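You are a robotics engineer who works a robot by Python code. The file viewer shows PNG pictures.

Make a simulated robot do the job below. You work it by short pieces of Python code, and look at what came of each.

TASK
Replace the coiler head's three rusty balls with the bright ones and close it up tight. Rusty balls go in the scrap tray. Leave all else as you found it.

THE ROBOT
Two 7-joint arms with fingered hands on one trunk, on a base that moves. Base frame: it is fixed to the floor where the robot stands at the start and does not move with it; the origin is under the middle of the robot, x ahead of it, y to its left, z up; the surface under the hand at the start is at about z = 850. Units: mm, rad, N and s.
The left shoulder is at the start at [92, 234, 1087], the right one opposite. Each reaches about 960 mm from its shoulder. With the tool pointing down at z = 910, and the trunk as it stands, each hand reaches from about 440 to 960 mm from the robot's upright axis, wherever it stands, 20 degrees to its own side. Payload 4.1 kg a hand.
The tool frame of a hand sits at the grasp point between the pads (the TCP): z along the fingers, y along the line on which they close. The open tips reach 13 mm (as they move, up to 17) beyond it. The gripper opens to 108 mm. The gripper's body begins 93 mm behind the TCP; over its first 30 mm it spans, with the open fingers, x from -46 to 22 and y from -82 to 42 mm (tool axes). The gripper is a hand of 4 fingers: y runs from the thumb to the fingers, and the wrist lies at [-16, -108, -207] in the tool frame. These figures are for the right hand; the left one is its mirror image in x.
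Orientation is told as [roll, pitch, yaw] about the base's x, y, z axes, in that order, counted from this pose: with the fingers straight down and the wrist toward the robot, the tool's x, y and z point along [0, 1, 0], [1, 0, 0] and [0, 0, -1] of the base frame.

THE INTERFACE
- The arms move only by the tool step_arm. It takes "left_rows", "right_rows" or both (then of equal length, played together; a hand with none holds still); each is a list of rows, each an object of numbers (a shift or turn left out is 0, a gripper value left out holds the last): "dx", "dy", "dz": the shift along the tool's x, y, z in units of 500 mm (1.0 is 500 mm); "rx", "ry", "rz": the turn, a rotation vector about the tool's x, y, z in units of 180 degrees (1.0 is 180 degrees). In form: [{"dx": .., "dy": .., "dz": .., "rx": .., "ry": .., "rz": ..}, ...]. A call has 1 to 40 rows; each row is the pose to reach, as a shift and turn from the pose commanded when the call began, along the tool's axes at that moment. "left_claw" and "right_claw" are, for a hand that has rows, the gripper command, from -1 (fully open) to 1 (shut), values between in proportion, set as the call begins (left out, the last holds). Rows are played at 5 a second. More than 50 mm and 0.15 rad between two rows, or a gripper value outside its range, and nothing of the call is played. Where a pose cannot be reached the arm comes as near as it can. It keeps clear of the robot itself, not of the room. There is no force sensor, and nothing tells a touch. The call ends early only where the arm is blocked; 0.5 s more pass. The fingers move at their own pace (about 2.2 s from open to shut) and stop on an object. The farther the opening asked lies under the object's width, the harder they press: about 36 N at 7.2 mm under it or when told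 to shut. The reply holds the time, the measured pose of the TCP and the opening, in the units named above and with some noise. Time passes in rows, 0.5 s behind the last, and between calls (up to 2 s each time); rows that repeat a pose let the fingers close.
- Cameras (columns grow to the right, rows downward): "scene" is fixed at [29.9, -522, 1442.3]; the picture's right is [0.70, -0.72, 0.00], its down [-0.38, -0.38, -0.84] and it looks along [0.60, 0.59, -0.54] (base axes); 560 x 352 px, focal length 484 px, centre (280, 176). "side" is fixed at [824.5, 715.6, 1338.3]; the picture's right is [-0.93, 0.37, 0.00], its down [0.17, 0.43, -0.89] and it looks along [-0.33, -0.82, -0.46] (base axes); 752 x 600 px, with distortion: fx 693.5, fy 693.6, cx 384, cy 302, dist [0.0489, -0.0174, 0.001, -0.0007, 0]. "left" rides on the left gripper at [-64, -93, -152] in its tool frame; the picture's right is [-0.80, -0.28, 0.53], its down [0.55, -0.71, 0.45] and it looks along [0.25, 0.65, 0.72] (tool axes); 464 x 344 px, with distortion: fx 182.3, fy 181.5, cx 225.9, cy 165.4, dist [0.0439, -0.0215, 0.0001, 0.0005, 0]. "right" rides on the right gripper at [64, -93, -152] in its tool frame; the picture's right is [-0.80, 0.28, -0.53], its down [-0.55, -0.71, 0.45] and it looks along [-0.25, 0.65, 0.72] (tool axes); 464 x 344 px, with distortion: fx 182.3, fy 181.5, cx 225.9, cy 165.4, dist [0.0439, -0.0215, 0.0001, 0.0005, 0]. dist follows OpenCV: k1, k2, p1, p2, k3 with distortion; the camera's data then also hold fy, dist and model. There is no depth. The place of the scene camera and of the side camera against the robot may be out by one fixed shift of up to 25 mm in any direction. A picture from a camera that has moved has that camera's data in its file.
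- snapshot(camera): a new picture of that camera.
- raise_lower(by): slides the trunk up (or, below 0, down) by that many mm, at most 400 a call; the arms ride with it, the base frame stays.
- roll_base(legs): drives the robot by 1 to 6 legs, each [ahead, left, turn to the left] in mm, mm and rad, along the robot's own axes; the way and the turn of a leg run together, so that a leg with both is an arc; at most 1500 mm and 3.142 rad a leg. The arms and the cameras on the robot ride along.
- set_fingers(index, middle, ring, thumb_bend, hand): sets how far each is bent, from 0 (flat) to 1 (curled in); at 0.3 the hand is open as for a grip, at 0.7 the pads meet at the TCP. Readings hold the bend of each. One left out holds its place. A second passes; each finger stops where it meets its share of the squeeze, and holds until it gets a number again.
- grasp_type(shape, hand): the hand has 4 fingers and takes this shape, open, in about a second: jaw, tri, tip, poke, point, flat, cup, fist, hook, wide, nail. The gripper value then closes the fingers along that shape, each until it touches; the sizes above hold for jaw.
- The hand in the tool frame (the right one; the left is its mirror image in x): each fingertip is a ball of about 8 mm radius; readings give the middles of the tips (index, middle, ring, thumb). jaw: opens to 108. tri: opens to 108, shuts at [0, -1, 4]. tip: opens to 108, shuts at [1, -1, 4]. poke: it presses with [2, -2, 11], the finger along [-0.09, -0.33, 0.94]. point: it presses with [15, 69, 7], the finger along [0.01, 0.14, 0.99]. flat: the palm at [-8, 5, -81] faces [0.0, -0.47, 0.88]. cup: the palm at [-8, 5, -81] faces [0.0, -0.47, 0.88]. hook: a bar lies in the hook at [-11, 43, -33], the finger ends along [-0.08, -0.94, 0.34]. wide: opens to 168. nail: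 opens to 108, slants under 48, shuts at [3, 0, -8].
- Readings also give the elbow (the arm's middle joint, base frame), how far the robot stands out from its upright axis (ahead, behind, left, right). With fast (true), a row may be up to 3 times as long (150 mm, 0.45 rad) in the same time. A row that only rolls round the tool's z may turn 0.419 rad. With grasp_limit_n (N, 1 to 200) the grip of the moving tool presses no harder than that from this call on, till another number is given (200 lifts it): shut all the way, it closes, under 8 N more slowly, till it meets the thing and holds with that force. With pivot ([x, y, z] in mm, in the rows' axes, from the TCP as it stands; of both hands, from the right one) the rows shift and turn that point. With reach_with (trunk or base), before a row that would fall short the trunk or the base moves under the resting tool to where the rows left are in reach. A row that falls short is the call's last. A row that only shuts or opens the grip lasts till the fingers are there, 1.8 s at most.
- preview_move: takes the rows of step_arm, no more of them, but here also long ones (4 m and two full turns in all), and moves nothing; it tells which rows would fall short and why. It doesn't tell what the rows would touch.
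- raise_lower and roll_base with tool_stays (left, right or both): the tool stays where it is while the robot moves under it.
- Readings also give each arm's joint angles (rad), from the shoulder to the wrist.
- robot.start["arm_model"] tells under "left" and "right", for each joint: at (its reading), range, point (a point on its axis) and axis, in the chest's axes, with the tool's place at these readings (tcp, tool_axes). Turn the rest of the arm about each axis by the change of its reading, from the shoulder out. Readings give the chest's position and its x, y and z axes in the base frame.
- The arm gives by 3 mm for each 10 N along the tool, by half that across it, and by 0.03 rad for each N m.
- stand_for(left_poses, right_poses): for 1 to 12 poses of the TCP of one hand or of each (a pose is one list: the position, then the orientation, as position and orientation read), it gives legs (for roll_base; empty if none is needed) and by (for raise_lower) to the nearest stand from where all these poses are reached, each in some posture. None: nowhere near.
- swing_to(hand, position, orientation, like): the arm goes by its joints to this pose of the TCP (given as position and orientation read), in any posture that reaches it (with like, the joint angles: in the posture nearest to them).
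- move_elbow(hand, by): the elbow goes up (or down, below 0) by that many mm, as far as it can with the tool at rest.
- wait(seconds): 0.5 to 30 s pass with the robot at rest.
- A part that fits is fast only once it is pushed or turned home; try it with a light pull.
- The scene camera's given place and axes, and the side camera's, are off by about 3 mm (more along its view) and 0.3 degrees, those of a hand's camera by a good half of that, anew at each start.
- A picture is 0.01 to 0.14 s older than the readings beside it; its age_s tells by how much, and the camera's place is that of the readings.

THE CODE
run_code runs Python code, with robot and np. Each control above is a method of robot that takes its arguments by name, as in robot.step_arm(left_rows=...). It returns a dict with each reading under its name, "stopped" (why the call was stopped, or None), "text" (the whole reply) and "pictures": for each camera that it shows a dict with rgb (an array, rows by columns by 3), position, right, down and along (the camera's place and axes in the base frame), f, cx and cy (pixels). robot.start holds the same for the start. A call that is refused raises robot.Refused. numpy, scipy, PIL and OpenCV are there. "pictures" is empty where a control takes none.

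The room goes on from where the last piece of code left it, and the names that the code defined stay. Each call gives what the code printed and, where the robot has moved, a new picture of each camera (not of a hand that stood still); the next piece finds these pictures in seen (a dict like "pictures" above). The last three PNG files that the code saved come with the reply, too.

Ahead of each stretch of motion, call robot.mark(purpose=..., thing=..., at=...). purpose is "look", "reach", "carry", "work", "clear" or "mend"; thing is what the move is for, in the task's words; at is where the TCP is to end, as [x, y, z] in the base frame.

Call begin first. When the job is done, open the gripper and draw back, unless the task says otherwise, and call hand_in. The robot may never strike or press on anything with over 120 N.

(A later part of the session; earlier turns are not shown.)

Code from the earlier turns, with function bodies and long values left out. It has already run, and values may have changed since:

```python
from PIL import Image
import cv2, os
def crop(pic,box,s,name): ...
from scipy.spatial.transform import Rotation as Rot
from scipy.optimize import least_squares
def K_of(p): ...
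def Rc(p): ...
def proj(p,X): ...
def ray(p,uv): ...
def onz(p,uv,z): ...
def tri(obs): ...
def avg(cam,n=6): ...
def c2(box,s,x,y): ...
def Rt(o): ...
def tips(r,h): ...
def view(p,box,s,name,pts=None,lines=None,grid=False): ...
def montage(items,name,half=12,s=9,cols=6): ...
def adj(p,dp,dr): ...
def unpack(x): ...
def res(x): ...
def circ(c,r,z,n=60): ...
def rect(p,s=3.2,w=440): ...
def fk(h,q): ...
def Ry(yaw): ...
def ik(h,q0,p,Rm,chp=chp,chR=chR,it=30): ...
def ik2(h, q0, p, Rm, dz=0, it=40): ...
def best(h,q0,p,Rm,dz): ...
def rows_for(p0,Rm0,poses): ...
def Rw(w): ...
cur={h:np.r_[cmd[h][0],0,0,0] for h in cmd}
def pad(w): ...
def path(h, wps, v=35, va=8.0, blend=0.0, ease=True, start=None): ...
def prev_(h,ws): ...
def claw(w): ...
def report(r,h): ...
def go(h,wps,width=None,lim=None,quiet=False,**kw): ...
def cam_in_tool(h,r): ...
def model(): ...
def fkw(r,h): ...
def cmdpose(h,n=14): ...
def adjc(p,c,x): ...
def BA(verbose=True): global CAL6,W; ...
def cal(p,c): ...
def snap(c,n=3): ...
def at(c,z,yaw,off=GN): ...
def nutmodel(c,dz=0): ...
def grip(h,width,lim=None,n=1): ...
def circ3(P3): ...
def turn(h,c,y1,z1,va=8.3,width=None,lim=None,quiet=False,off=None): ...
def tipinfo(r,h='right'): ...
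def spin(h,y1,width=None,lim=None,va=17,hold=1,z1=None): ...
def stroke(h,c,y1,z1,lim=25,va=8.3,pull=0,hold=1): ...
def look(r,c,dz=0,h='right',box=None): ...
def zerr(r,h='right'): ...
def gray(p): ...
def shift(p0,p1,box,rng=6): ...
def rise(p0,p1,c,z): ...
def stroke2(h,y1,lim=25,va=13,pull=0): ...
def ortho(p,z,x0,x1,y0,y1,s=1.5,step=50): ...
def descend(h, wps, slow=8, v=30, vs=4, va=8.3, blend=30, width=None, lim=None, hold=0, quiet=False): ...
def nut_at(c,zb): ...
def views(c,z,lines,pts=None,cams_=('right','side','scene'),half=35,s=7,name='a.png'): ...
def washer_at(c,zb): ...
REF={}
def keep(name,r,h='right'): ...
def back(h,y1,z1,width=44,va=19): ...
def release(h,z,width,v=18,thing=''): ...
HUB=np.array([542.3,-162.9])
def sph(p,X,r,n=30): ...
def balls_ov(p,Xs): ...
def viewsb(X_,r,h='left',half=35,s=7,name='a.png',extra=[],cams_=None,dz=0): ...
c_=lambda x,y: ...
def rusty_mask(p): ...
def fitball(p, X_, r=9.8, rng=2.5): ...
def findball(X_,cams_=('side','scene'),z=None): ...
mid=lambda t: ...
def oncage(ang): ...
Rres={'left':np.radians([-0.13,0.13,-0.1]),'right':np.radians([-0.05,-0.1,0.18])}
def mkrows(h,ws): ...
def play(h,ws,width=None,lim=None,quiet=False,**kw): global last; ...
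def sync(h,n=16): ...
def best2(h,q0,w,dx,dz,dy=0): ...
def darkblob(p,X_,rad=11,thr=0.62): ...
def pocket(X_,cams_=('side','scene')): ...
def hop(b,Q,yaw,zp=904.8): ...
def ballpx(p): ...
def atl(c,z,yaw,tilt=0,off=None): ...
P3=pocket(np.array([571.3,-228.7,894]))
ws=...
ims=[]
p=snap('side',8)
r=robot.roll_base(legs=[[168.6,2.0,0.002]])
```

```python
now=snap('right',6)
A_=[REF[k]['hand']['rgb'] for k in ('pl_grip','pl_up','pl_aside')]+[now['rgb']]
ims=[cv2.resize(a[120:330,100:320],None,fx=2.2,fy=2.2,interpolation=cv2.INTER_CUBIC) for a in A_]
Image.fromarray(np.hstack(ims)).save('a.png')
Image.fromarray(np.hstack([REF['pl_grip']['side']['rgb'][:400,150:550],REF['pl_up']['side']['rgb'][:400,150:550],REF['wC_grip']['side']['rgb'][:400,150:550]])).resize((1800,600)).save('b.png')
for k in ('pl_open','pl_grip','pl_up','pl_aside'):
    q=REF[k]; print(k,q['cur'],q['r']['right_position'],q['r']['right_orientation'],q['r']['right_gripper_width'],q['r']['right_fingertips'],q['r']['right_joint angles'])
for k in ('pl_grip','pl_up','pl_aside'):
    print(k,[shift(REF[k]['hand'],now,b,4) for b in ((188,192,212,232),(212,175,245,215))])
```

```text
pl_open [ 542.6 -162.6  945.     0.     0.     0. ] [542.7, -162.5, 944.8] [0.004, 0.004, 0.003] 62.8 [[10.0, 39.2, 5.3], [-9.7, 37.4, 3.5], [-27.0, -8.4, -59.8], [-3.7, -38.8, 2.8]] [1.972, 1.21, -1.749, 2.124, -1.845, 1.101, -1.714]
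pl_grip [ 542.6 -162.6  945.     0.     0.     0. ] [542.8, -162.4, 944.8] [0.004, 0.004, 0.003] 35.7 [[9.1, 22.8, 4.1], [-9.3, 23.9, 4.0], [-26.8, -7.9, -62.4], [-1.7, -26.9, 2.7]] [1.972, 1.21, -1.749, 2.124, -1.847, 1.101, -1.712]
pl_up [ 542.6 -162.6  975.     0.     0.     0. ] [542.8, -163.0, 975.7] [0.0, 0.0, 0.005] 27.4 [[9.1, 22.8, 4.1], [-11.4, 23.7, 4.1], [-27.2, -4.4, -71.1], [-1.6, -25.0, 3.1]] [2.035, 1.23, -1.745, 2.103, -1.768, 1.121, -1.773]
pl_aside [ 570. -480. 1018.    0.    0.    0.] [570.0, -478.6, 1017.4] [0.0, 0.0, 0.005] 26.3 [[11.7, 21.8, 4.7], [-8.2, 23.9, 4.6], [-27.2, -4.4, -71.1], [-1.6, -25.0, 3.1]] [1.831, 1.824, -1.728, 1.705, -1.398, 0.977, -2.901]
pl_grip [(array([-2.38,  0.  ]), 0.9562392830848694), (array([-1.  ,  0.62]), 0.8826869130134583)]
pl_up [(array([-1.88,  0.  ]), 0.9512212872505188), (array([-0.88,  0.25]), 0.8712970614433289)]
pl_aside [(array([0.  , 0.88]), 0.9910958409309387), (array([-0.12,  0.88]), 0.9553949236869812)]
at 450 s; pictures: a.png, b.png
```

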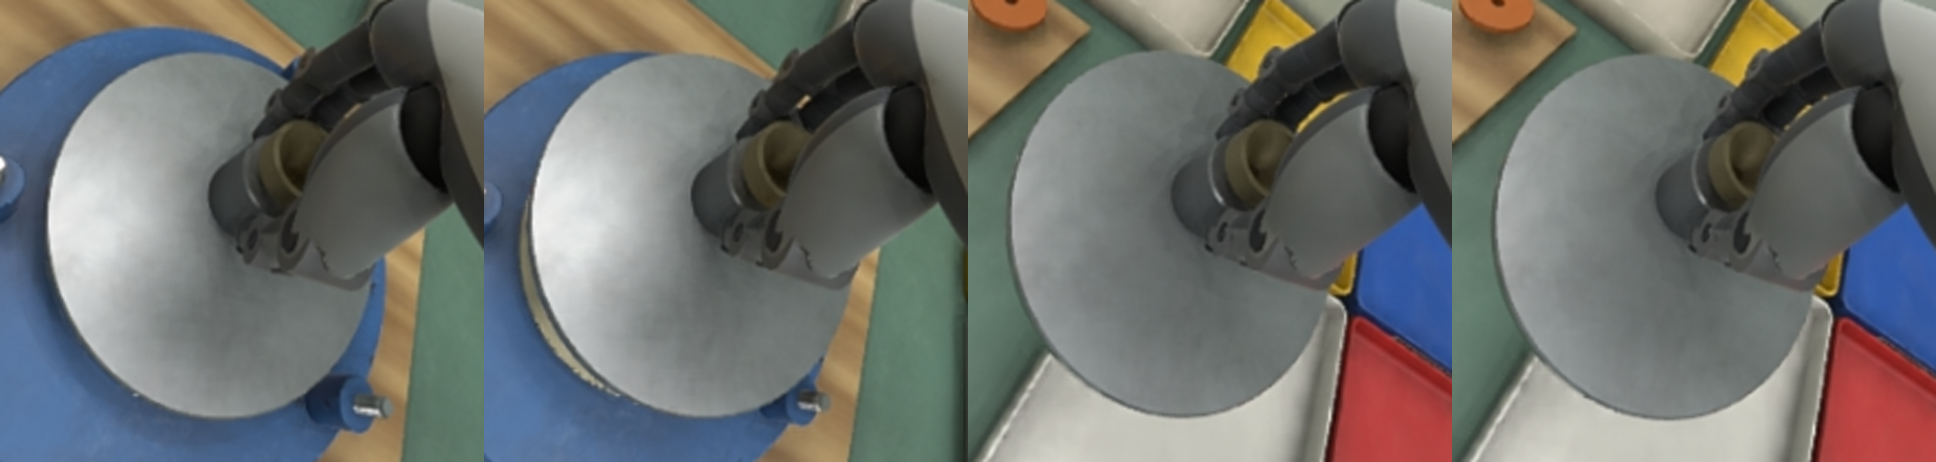

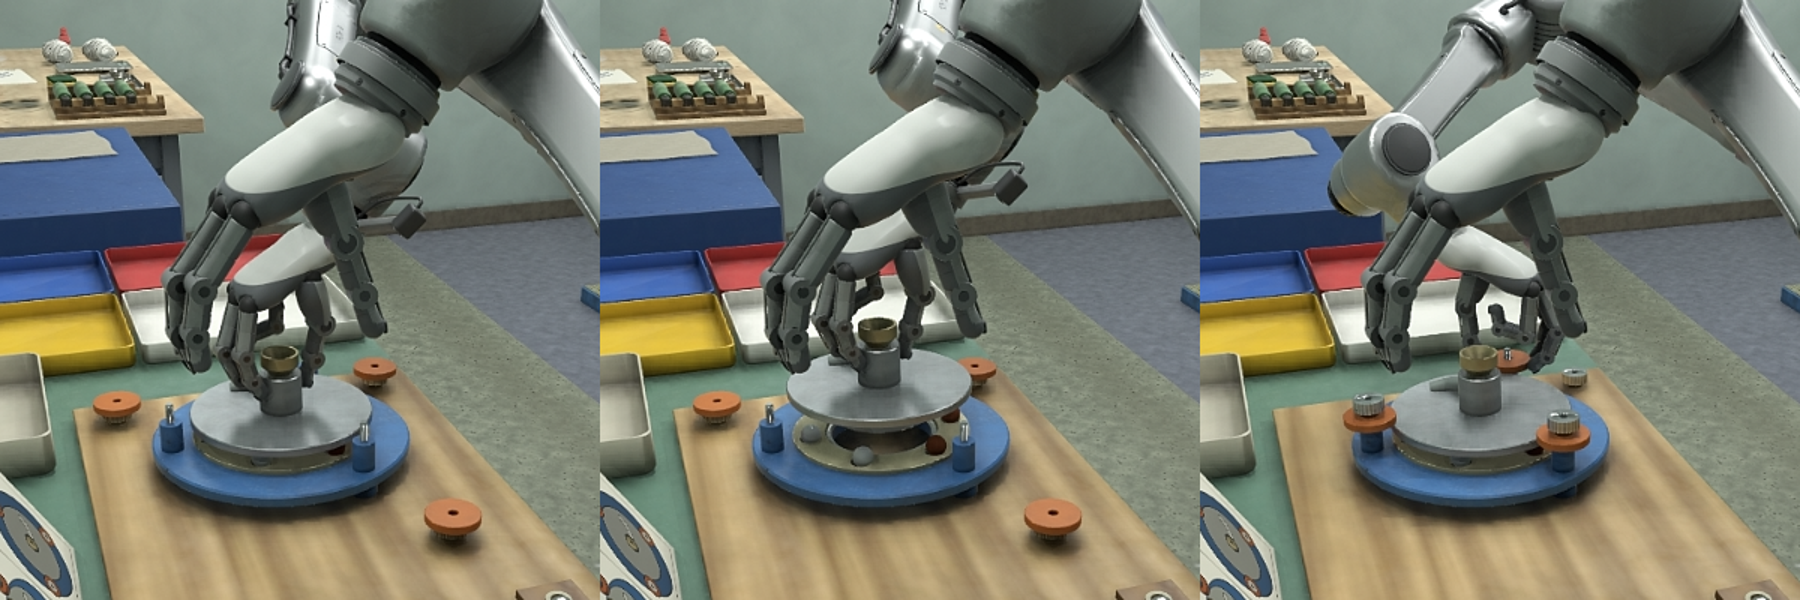

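```python
ws=path('right',[[542.6,-168,1019,0,0,0],[542.6,-162.6,975,0,0,0]],v=24,blend=25)
print(len(ws),prev_('right',ws))
r=play('right',ws,left_rows=[{'dx':0.0}]*len(ws),left_claw=-1.0)
S={k:snap(k,6) for k in ('right','side','scene')}
R0=REF['pl_up']
def pair(p0,p1,box,s):
    return np.hstack([view(p0,box,s,None),view(p1,box,s,None)])
Image.fromarray(pair(R0['side'],S['side'],(245,190,430,345),5)).save('a.png')
Image.fromarray(pair(R0['scene'],S['scene'],(260,170,445,340),5)).save('b.png')
Image.fromarray(pair(R0['hand'],S['right'],(70,120,300,340),4)).save('c.png')
print('side hub',shift(R0['side'],S['side'],(320,208,352,262),5))
print('side rim L',shift(R0['side'],S['side'],(272,245,290,275),5),'R',shift(R0['side'],S['side'],(385,245,402,268),5))
```

```text
16 every row is in reach
t=454.0 right cmd [ 542.6 -162.6  975.     0.     0.     0. ] err [-1.7 -0.6 -0.5] rot [0.  0.  0.4] w=26.6 stop=None
side hub (array([1.12, 1.12]), 0.9299262762069702)
side rim L (array([-0.75, -0.88]), 0.8384611010551453) R (array([1.62, 0.12]), 0.9864551424980164)
at 454 s; pictures: scene, right, left, side, a.png, b.png, c.png
```

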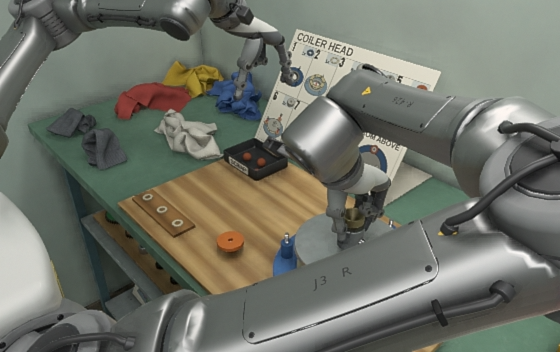

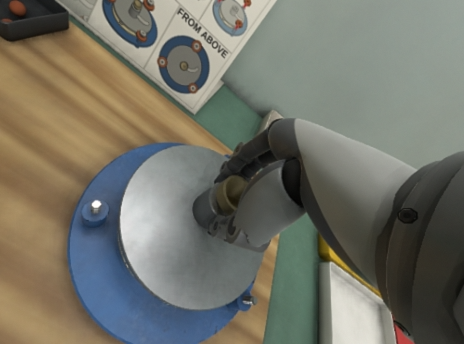

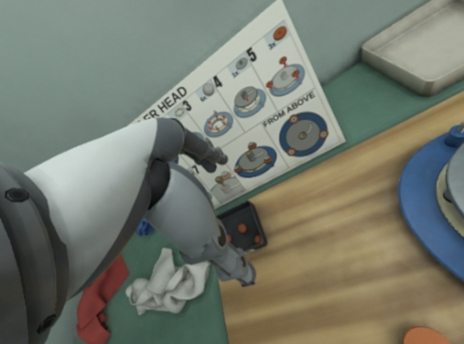

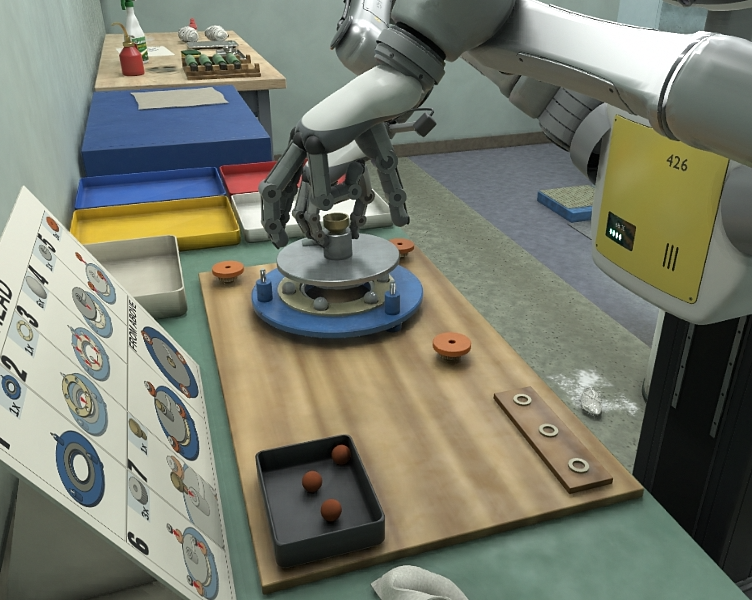

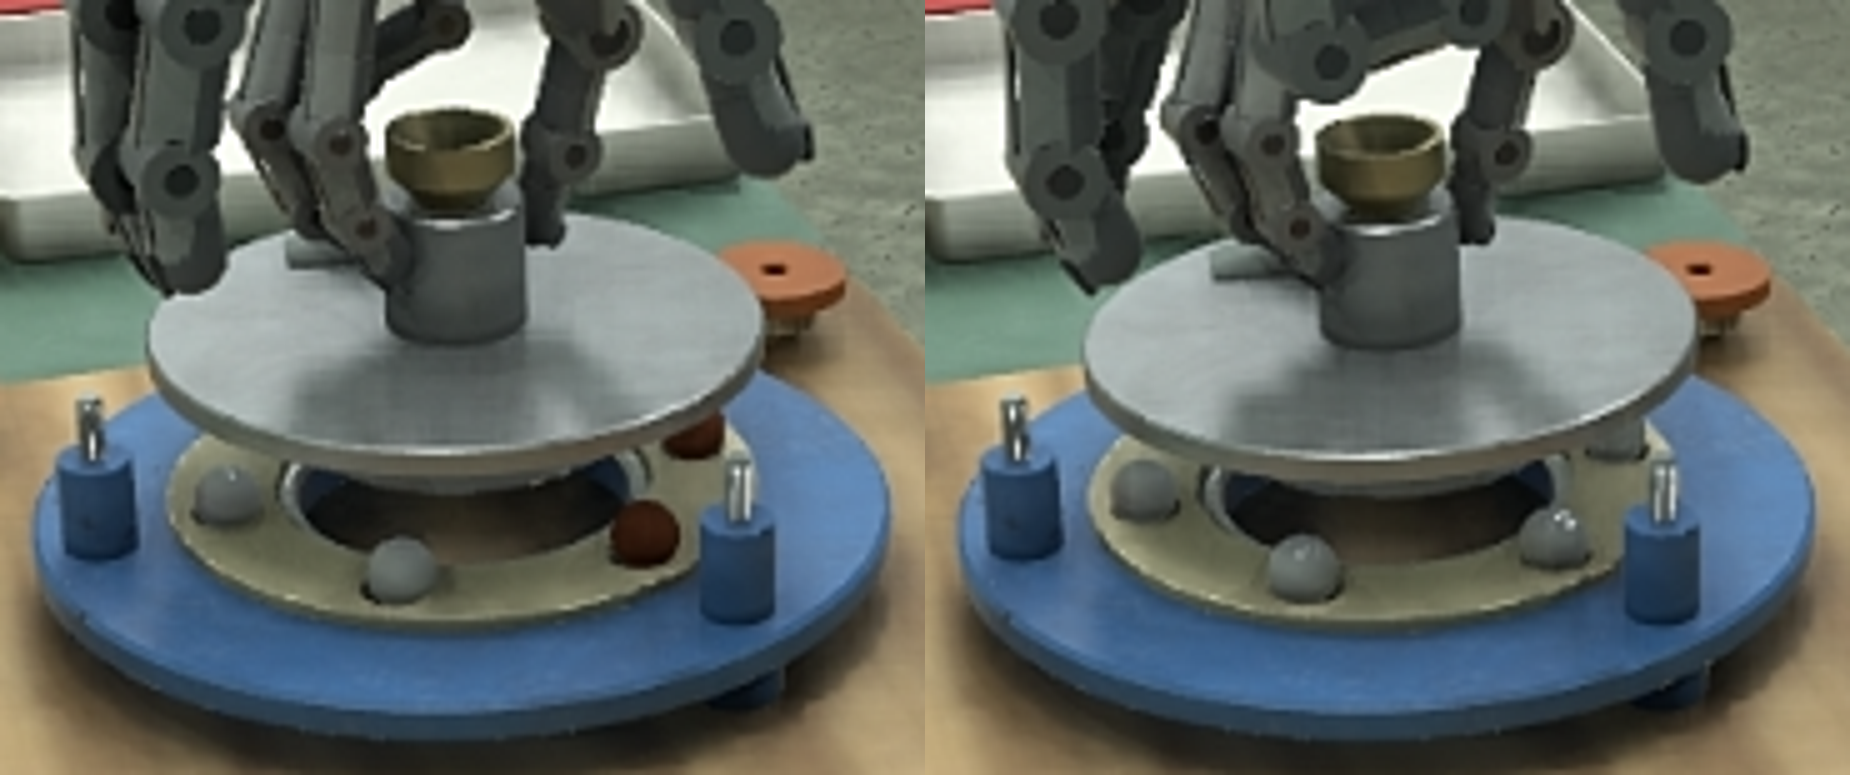

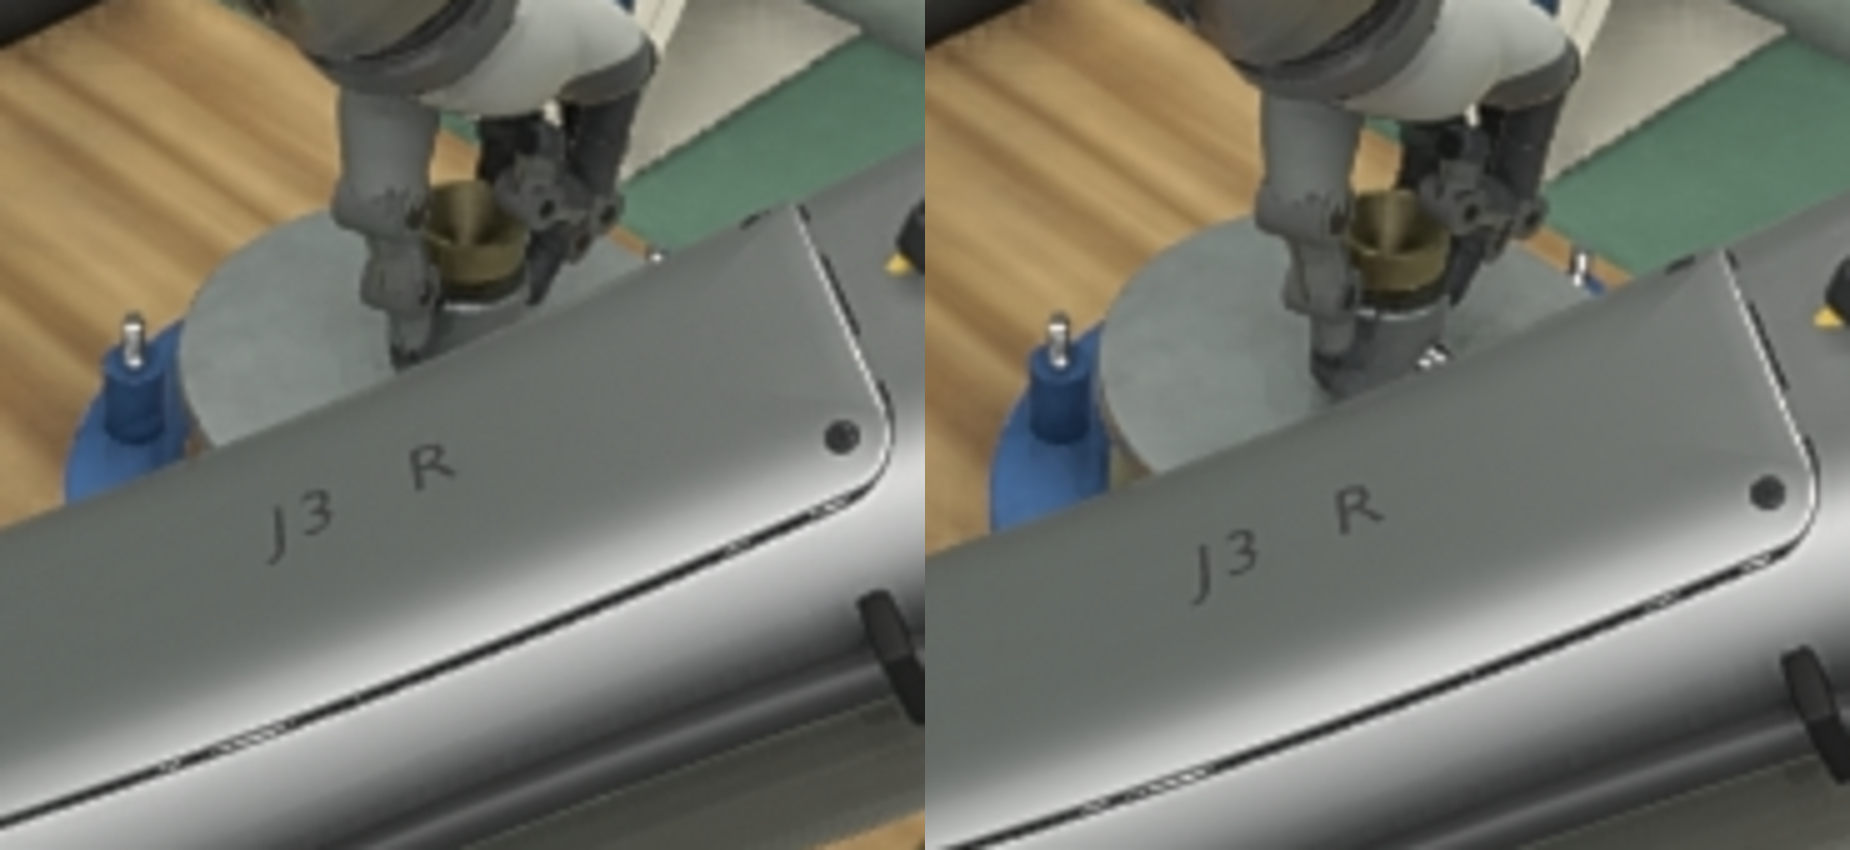

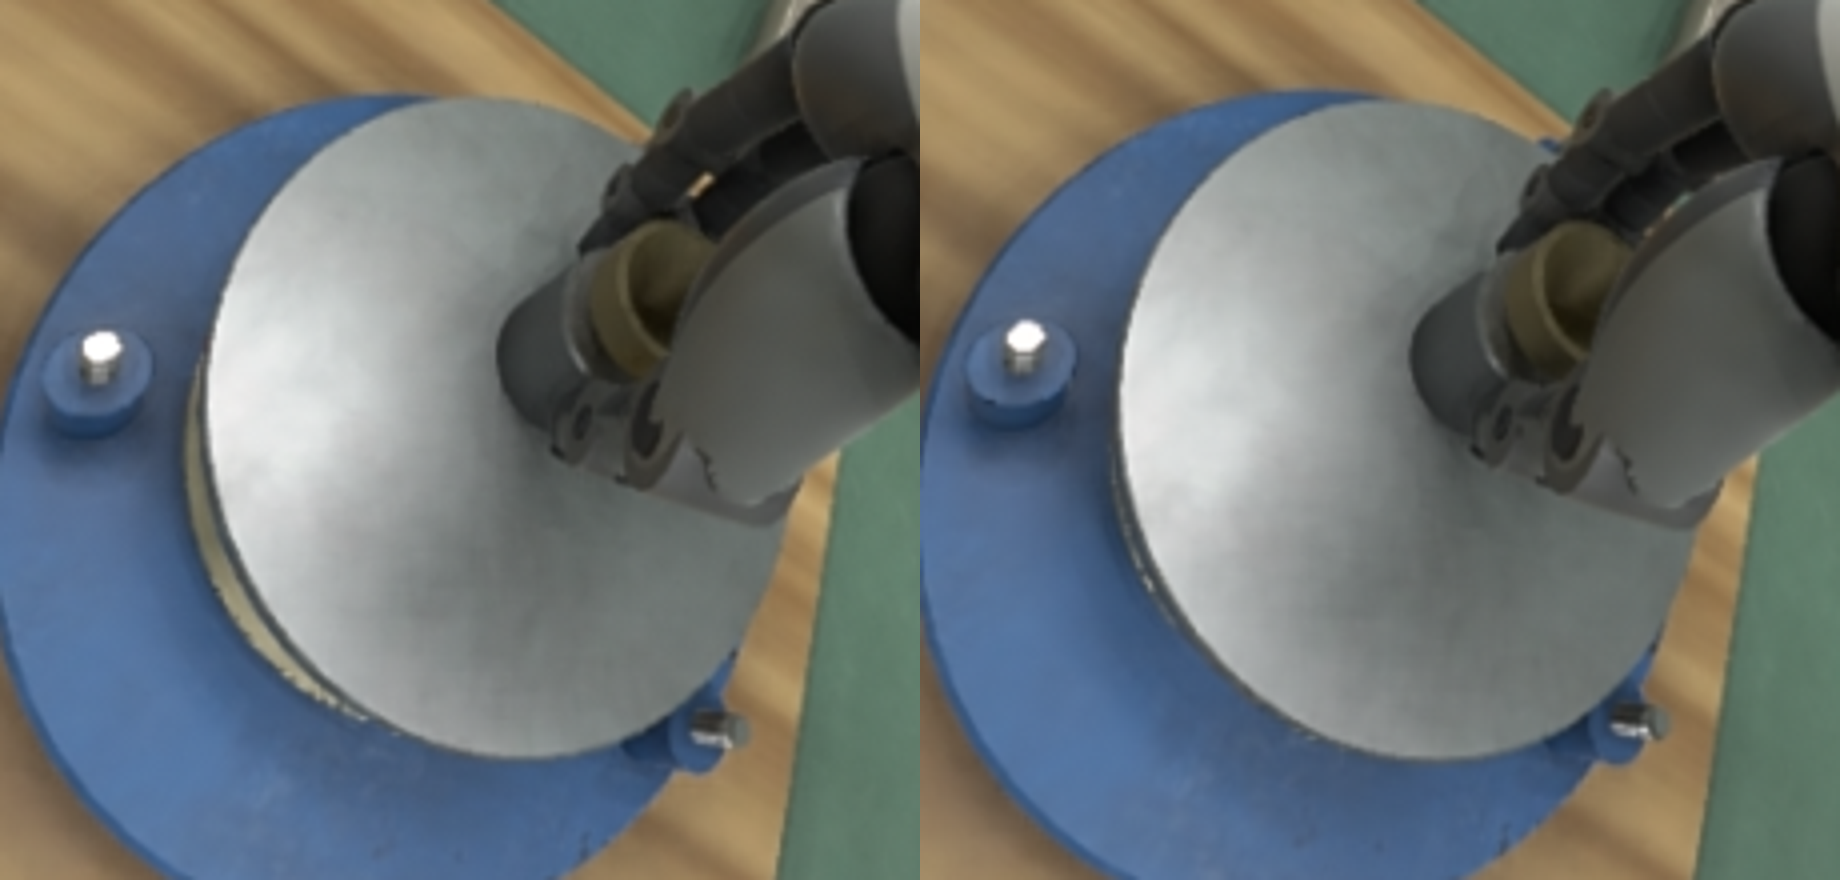

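```python
def smp(im,q): return cv2.remap(im,q[:,0].astype(np.float32)[None],q[:,1].astype(np.float32)[None],cv2.INTER_CUBIC)[0]
def ringpts(x,R,ang):
    M=Rot.from_rotvec([x[3],x[4],0]).as_matrix()
    return x[:3]+(np.c_[R*np.cos(ang),R*np.sin(ang),0*ang])@M.T
def fitring(obs,x0,R,rng=3,free=(0,1,2,3,4),it=3,show=None,s=5):
    # obs: list of (picture, angles in deg); edge search along the image normal
    x=np.array(x0,float); free=list(free)
    for k in range(it):
        data=[]
        for p,a in obs:
            a=np.radians(np.array(a,float)); im=cv2.GaussianBlur(p['rgb'].astype(np.float32),(0,0),.5)
            uv=proj(p,ringpts(x,R,a)); t=proj(p,ringpts(x,R,a+.01))-uv; t/=np.linalg.norm(t,axis=1)[:,None]; n=np.c_[t[:,1],-t[:,0]]
            rr=rng if k==0 else 1.5
            ds=np.arange(-rr,rr+.01,.1)
            G=np.array([np.linalg.norm(sum(smp(im,uv+(d+.6)*n+e*t)-smp(im,uv+(d-.6)*n+e*t) for e in (-1,0,1)),axis=1) for d in ds])
            j=G.argmax(0); ok=(j>0)&(j<len(ds)-1)&(G.max(0)>15)
            data.append((p,a[ok],(uv+ds[j][:,None]*n)[ok],n[ok]))
        def f(v):
            y=x.copy(); y[free]=v
            return np.concatenate([((proj(p,ringpts(y,R,a))-q)*n).sum(1) for p,a,q,n in data])
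        so=least_squares(f,x[free],loss='soft_l1',f_scale=.3,x_scale=np.array([1,1,1,.01,.01])[free]); x[free]=so.x
    if show:
        ims=[]
        for p,a,q,n in data:
            uv=proj(p,ringpts(x,R,np.linspace(0,6.28,50))); c=(uv.min(0)+uv.max(0))/2; hf=int((uv.max(0)-uv.min(0)).max()/2+8)
            im=view(p,(int(c[0])-hf,int(c[1])-hf,int(c[0])+hf,int(c[1])+hf),s,None,lines=[ringpts(x,R,a)]); ims.append(cv2.resize(im,(700,700)))
        Image.fromarray(np.hstack(ims)).save(show)
    return np.r_[x[:3],np.degrees(x[3:])],np.median(np.abs(so.fun)),[len(d[1]) for d in data]
aH=np.arange(10,215,4); aS=np.r_[np.arange(-60,-20,4),np.arange(170,260,4)]
print(fitring([(REF['pl_grip']['hand'],aH),(REF['pl_grip']['side'],aS)],[542.3,-162.9,917.5,0,0],90,show='a.png'))
print(fitring([(R0['hand'],aH),(R0['side'],aS)],[542.3,-162.9,947.5,0,0],90,show='b.png'))
print(fitring([(S['right'],aH),(S['side'],aS)],[540.3,-162.4,947,0,0],90,show='c.png'))
```

```text
(array([ 545.43, -165.71,  915.47,   -0.06,    1.68]), np.float64(0.20148235176499155), [35, 23])
(array([ 543.3 , -164.76,  945.5 ,    2.17,    0.7 ]), np.float64(0.22481583753702206), [40, 22])
(array([ 542.33, -163.02,  942.86,   -2.62,    1.5 ]), np.float64(0.3892095168779263), [34, 25])
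at 454 s; pictures: a.png, b.png, c.png
```

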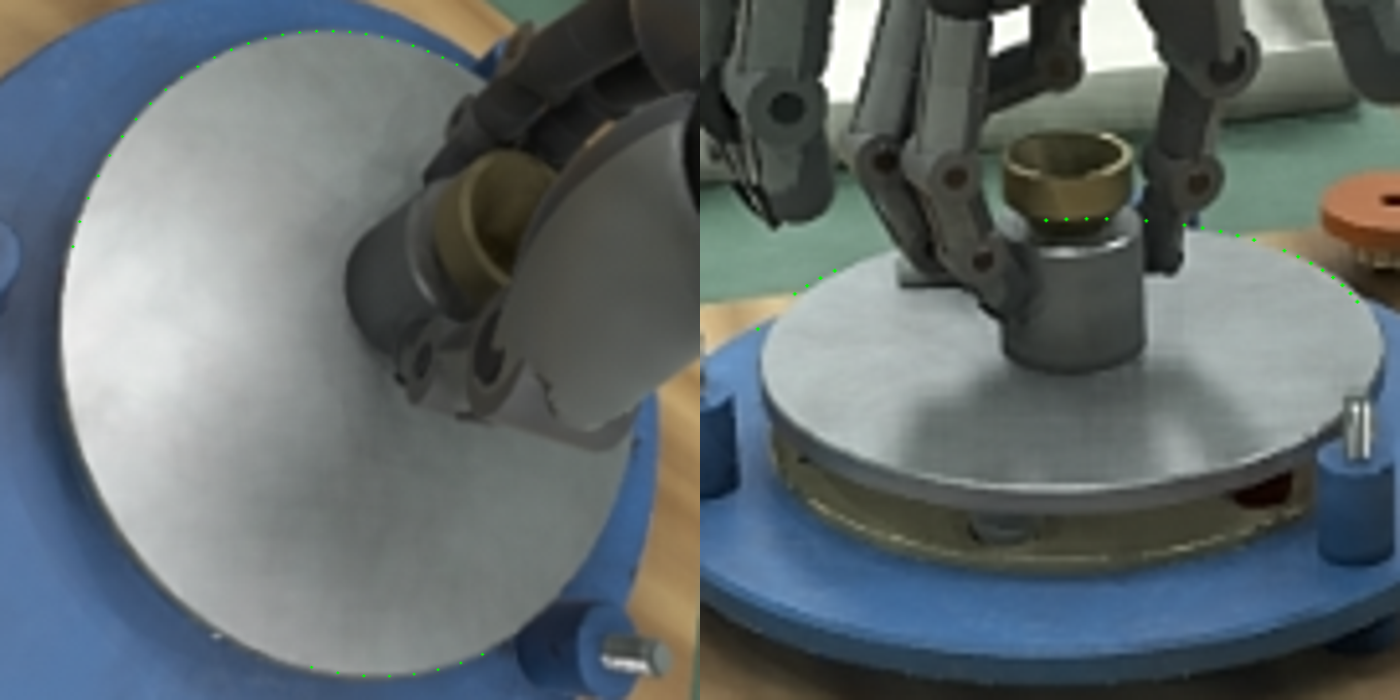

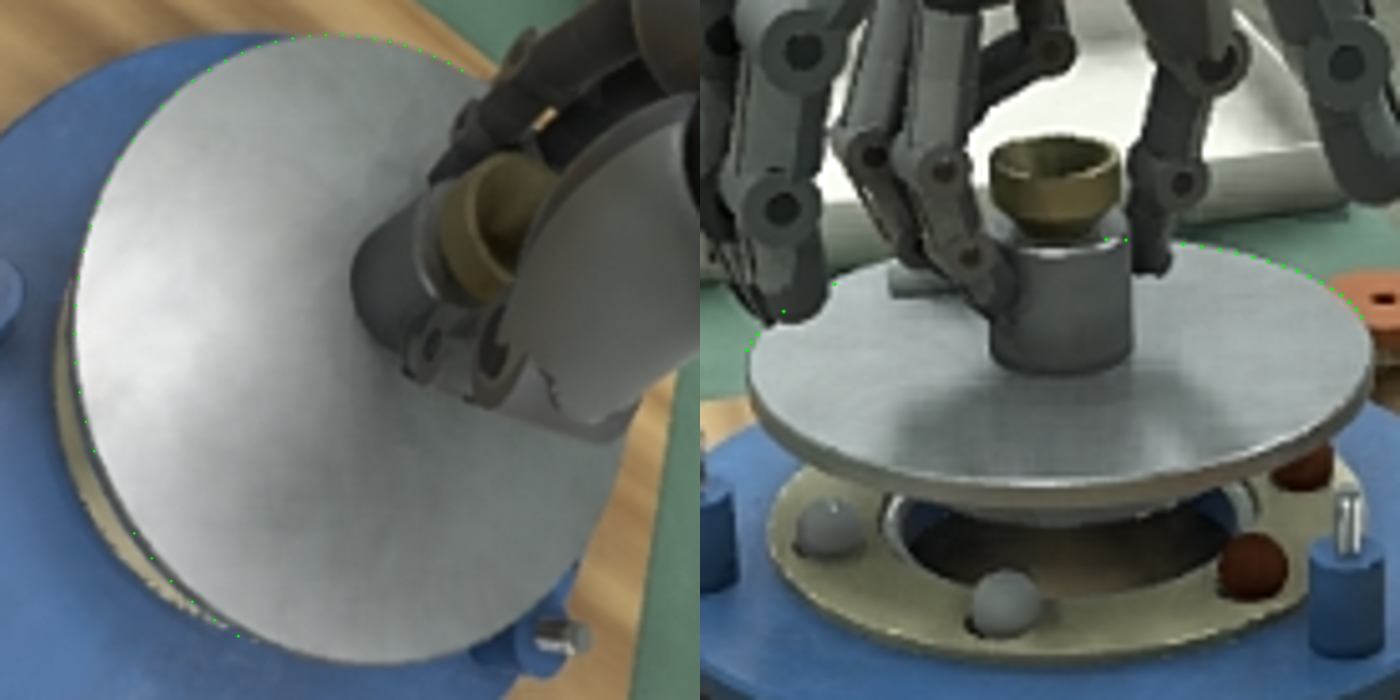

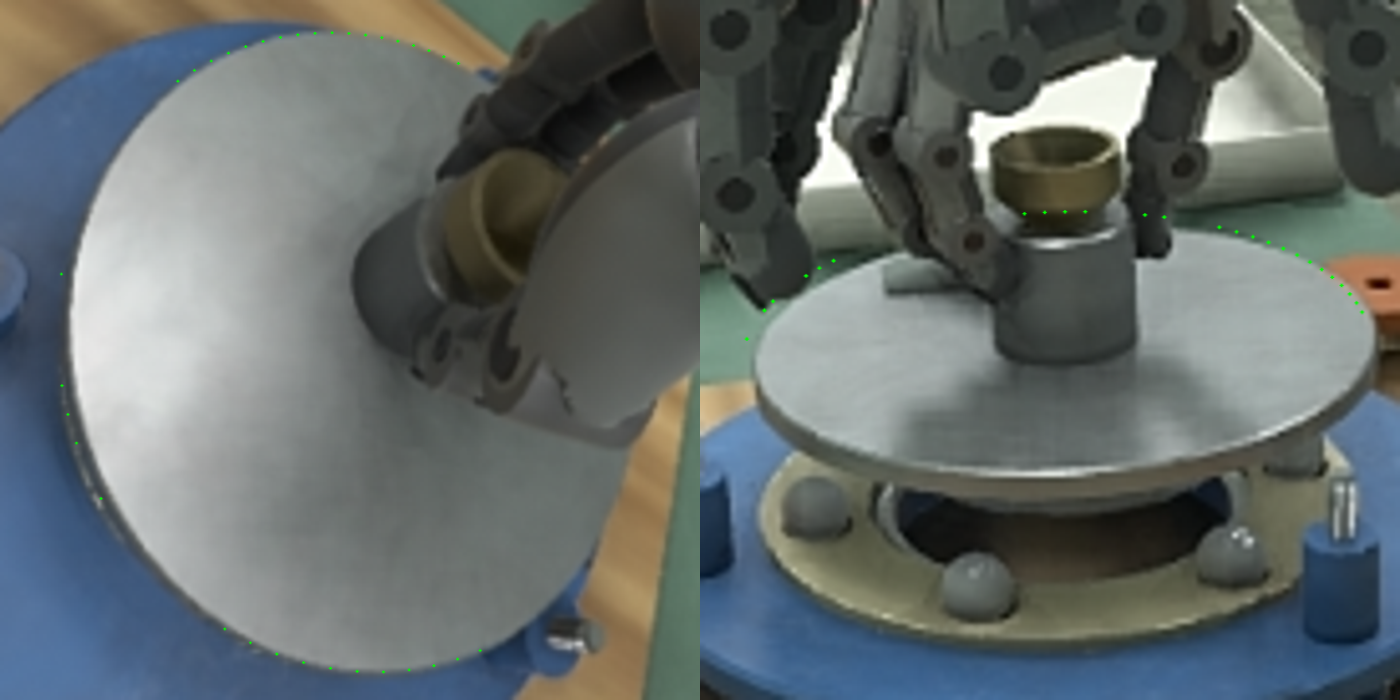

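```python
def fitring(obs,x0,R,rng=3,free=(0,1,2,3,4),it=3,show=None,s=5,thr=.35,gmin=20):
    x=np.array(x0,float); free=list(free)
    for k in range(it):
        data=[]
        for p,a in obs:
            a=np.radians(np.array(a,float)); im=cv2.GaussianBlur(p['rgb'].astype(np.float32),(0,0),.4)
            uv=proj(p,ringpts(x,R,a)); t=proj(p,ringpts(x,R,a+.01))-uv; t/=np.linalg.norm(t,axis=1)[:,None]; n=np.c_[t[:,1],-t[:,0]]
            n*=np.sign(((uv-proj(p,x[:3])[0])*n).sum(1))[:,None]
            rr=rng if k==0 else 2
            ds=np.arange(-rr,rr+.01,.1)
            G=np.array([np.linalg.norm(sum(smp(im,uv+(d+.6)*n+e*t)-smp(im,uv+(d-.6)*n+e*t) for e in (-1,0,1)),axis=1) for d in ds])
            pk=(G[1:-1]>=G[:-2])&(G[1:-1]>=G[2:])&(G[1:-1]>thr*G.max(0))&(G[1:-1]>gmin)
            j=pk.argmax(0)+1; ok=pk.any(0)
            data.append((p,a[ok],(uv+ds[j][:,None]*n)[ok],n[ok]))
        def f(v):
            y=x.copy(); y[free]=v
            return np.concatenate([((proj(p,ringpts(y,R,a))-q)*n).sum(1) for p,a,q,n in data])
        so=least_squares(f,x[free],loss='cauchy',f_scale=.4,x_scale=np.array([1,1,1,.01,.01])[free]); x[free]=so.x
    if show:
        ims=[]
        for p,a,q,n in data:
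            uv=proj(p,ringpts(x,R,np.linspace(0,6.28,50))); c=(uv.min(0)+uv.max(0))/2; hf=int((uv.max(0)-uv.min(0)).max()/2+8)
            im=view(p,(int(c[0])-hf,int(c[1])-hf,int(c[0])+hf,int(c[1])+hf),s,None,lines=[ringpts(x,R,a)]); ims.append(cv2.resize(im,(700,700)))
        Image.fromarray(np.hstack(ims)).save(show)
    return np.r_[x[:3],np.degrees(x[3:])],np.round(np.median(np.abs(so.fun)),2),[len(d[1]) for d in data]
aH=np.arange(14,212,3); aS=np.r_[np.arange(-40,222,3)]
for RR in (90,89.3):
    print(fitring([(REF['pl_grip']['hand'],aH),(REF['pl_grip']['side'],aS)],[542.8,-162.9,917.5,0,0],RR,show='a.png'))
    print(fitring([(R0['hand'],aH),(R0['side'],aS)],[542.8,-162.9,947.5,0,0],RR,show='b.png'))
    print(fitring([(S['right'],aH),(S['side'],aS)],[540.3,-162.4,946.5,0,0],RR,show='c.png'))
```

```text
(array([ 542.16, -165.39,  916.51,   -0.78,   -0.71]), np.float64(0.38), [45, 87])
(array([ 542.92, -164.49,  945.79,    0.52,   -0.31]), np.float64(0.31), [55, 85])
(array([ 540.59, -165.56,  943.65,    0.56,    0.49]), np.float64(0.39), [53, 82])
(array([ 541.87, -164.06,  916.41,   -0.44,   -0.23]), np.float64(0.38), [41, 88])
(array([ 544.27, -163.8 ,  946.5 ,    0.15,   -0.07]), np.float64(0.32), [66, 83])
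(array([ 540.07, -164.4 ,  943.48,    0.98,    1.04]), np.float64(0.41), [46, 88])
at 454 s; pictures: a.png, b.png, c.png
```

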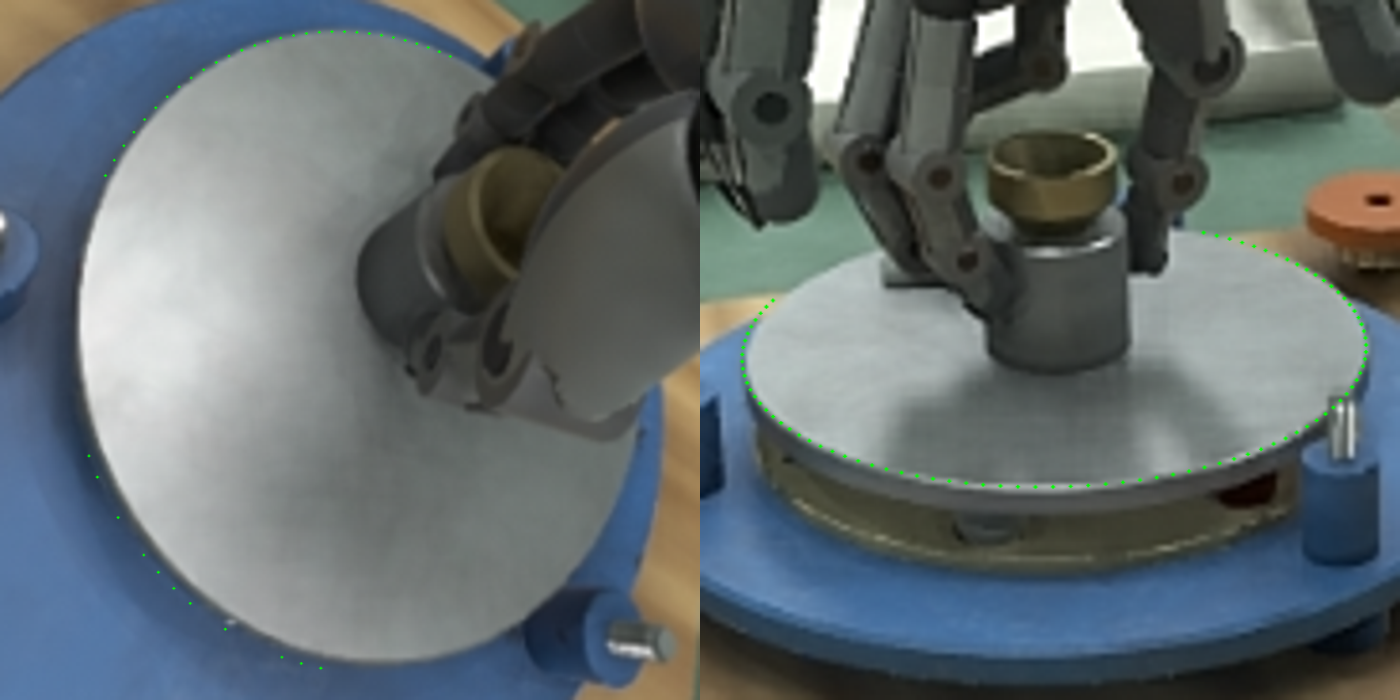

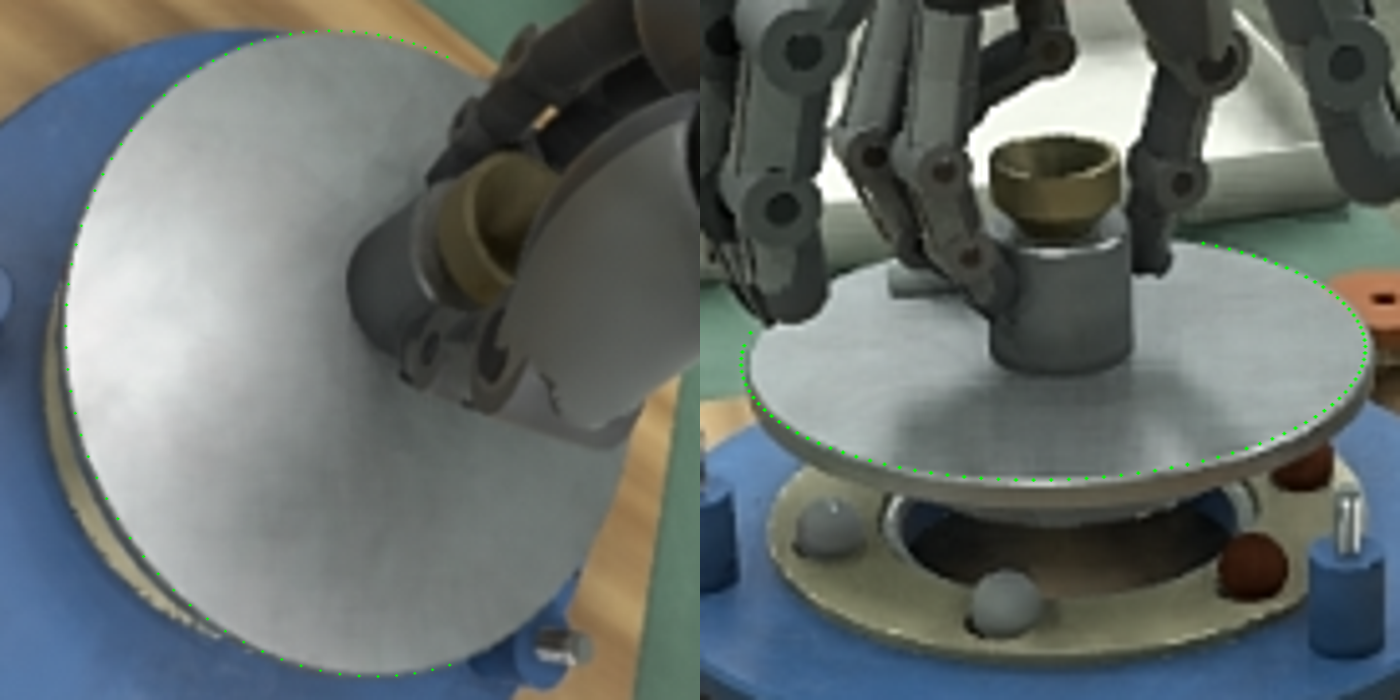

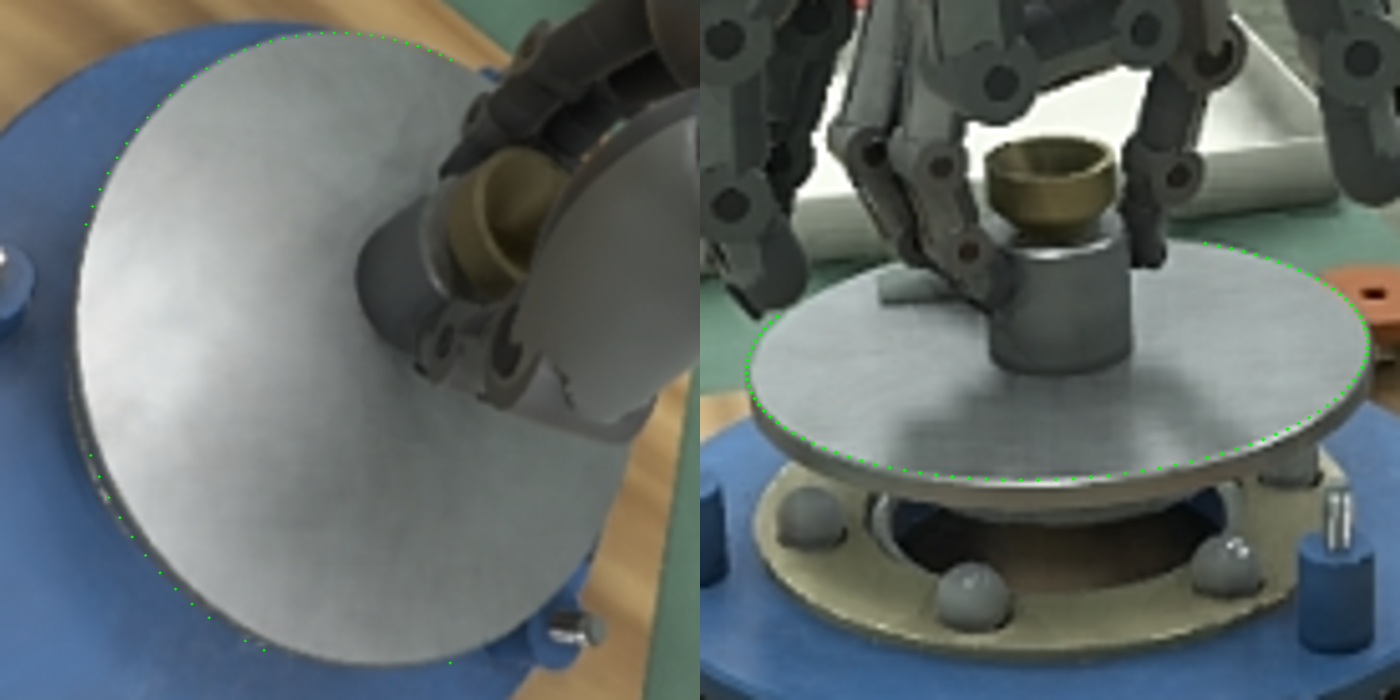

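```python
r=descend('right',[[544.9,-163.0,968,0,0,0],[544.9,-163.0,946,0,0,0]],slow=20,v=6,vs=3.5,blend=3)
print(zerr(r))
S={k:snap(k,6) for k in ('right','side','scene')}
G0=REF['pl_grip']
Image.fromarray(pair(G0['side'],S['side'],(245,190,430,345),5)).save('a.png')
Image.fromarray(pair(G0['hand'],S['right'],(70,120,300,340),4)).save('c.png')
print('side hub',shift(G0['side'],S['side'],(322,228,352,280),5))
print('side rim L',shift(G0['side'],S['side'],(272,262,292,292),5),'R',shift(G0['side'],S['side'],(385,258,402,276),5),'front',shift(G0['side'],S['side'],(300,290,375,304),5))
```

```text
Traceback (most recent call last):
  File "code74", line 3, in mkrows
    def mkrows(h,ws): return rows_for(cur[h][:3],Rot.from_rotvec(Rres[h]).as_matrix()@Rw(cur[h]),[(w[:3],Rw(w)) for w in ws])
                                                                                      ~~^^^^^^^^
  File "code14", line 15, in Rw
    R=Ry(np.radians(w[3]))
  File "code10", line 19, in Ry
    def Ry(yaw): return Rt([0,0,yaw])
                        ~~^^^^^^^^^^^
  File "code4", line 3, in Rt
    def Rt(o): return Rot.from_euler('xyz',o).as_matrix()@R0
                      ~~~~~~~~~~~~~~~~~~~~~~~~~~~~~~~~~~~^~~
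ValueError: matmul: Input operand 1 does not have enough dimensions (has 0, gufunc core with signature (n?,k),(k,m?)->(n?,m?) requires 1)
at 454 s; pictures: none, as the robot has not moved
```

```python
R0=np.array([[0,1,0],[1,0,0],[0,0,-1.]])
import dis,types,builtins
used={}
def gl(code):
    o=set(i.argval for i in dis.get_instructions(code) if i.opname=='LOAD_GLOBAL')
    for c_ in code.co_consts:
        if isinstance(c_,types.CodeType): o|=gl(c_)
    return o
for n_,v_ in list(globals().items()):
    if isinstance(v_,types.FunctionType):
        for g_ in gl(v_.__code__):
            if g_ in globals() and not isinstance(globals()[g_],(types.FunctionType,types.ModuleType,type)): used.setdefault(g_,[]).append(n_)
for g_,v_ in used.items(): print(g_,type(globals()[g_]).__name__,v_[:6])
print(Rw(np.zeros(6)))
```

```text
robot Robot ['avg', 'prev_', 'play', 'cmdpose', 'zerr', 'release']
R0 ndarray ['Rt']
S0 dict ['unpack']
cams list ['unpack', 'res', 'BA']
keys list ['res']
fix dict ['res']
L dict ['res']
CAL6 dict ['cal', 'BA']
NB ndarray ['model']
ctr ndarray ['model']
NC ndarray ['model']
NA ndarray ['model']
lf ndarray ['rect']
Hc float64 ['rect']
up ndarray ['rect']
TR ndarray ['rect']
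AM dict ['fk', 'ik', 'ik2', 'best', 'best2']
chR ndarray ['ik2', 'best']
chp ndarray ['ik2', 'best']
cur dict ['path', 'mkrows', 'report', 'play', 'cmdpose', 'grip']
Rres dict ['mkrows', 'play', 'sync', 'fn']
LOG list ['play']
rng_ Generator ['cmdpose']
last dict ['cmdpose', 'sync', 'best2', 'fn']
W dict ['BA']
V dict ['BA']
FIX list ['BA']
OBS dict ['BA']
GN ndarray ['turn', 'stroke']
REF dict ['keep']
GB ndarray ['atl']
Q1 ndarray ['mid']
b ndarray ['mid']
HUB ndarray ['oncage']
[[ 0.  1.  0.]
 [ 1.  0.  0.]
 [ 0.  0. -1.]]
at 454 s; pictures: none, as the robot has not moved
```

```python
print(cur['right'],Rres['right'])
r=descend('right',[[544.9,-163.0,968,0,0,0],[544.9,-163.0,946,0,0,0]],slow=20,v=6,vs=3.5,blend=3)
print(zerr(r))
S={k:snap(k,6) for k in ('right','side','scene')}
G0=REF['pl_grip']
Image.fromarray(pair(G0['side'],S['side'],(245,190,430,345),5)).save('a.png')
Image.fromarray(pair(G0['hand'],S['right'],(70,120,300,340),4)).save('c.png')
print('side hub',shift(G0['side'],S['side'],(322,228,352,280),5))
print('side rim L',shift(G0['side'],S['side'],(272,262,292,292),5),'R',shift(G0['side'],S['side'],(385,258,402,276),5),'front',shift(G0['side'],S['side'],(300,290,375,304),5))
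```

```text
[ 542.6 -162.6  975.     0.     0.     0. ] [0. 0. 0.]
t=456.5 right cmd [ 544.9 -163.   946.     0.     0.     0. ] err [-1.5 -0.5  4.3] rot [ 0.06 -0.29  0.23] w=27.6 stop=None
(np.float64(4.2999999999999545), np.float64(2.5))
side hub (array([-0.38, -3.12]), 0.8205620050430298)
side rim L (array([-0.5 , -3.75]), 0.9068548083305359) R (array([-0.38, -0.62]), 0.984876275062561) front (array([ 0.75, -4.5 ]), 0.9031397700309753)
at 456 s; pictures: scene, right, side, a.png, c.png
```

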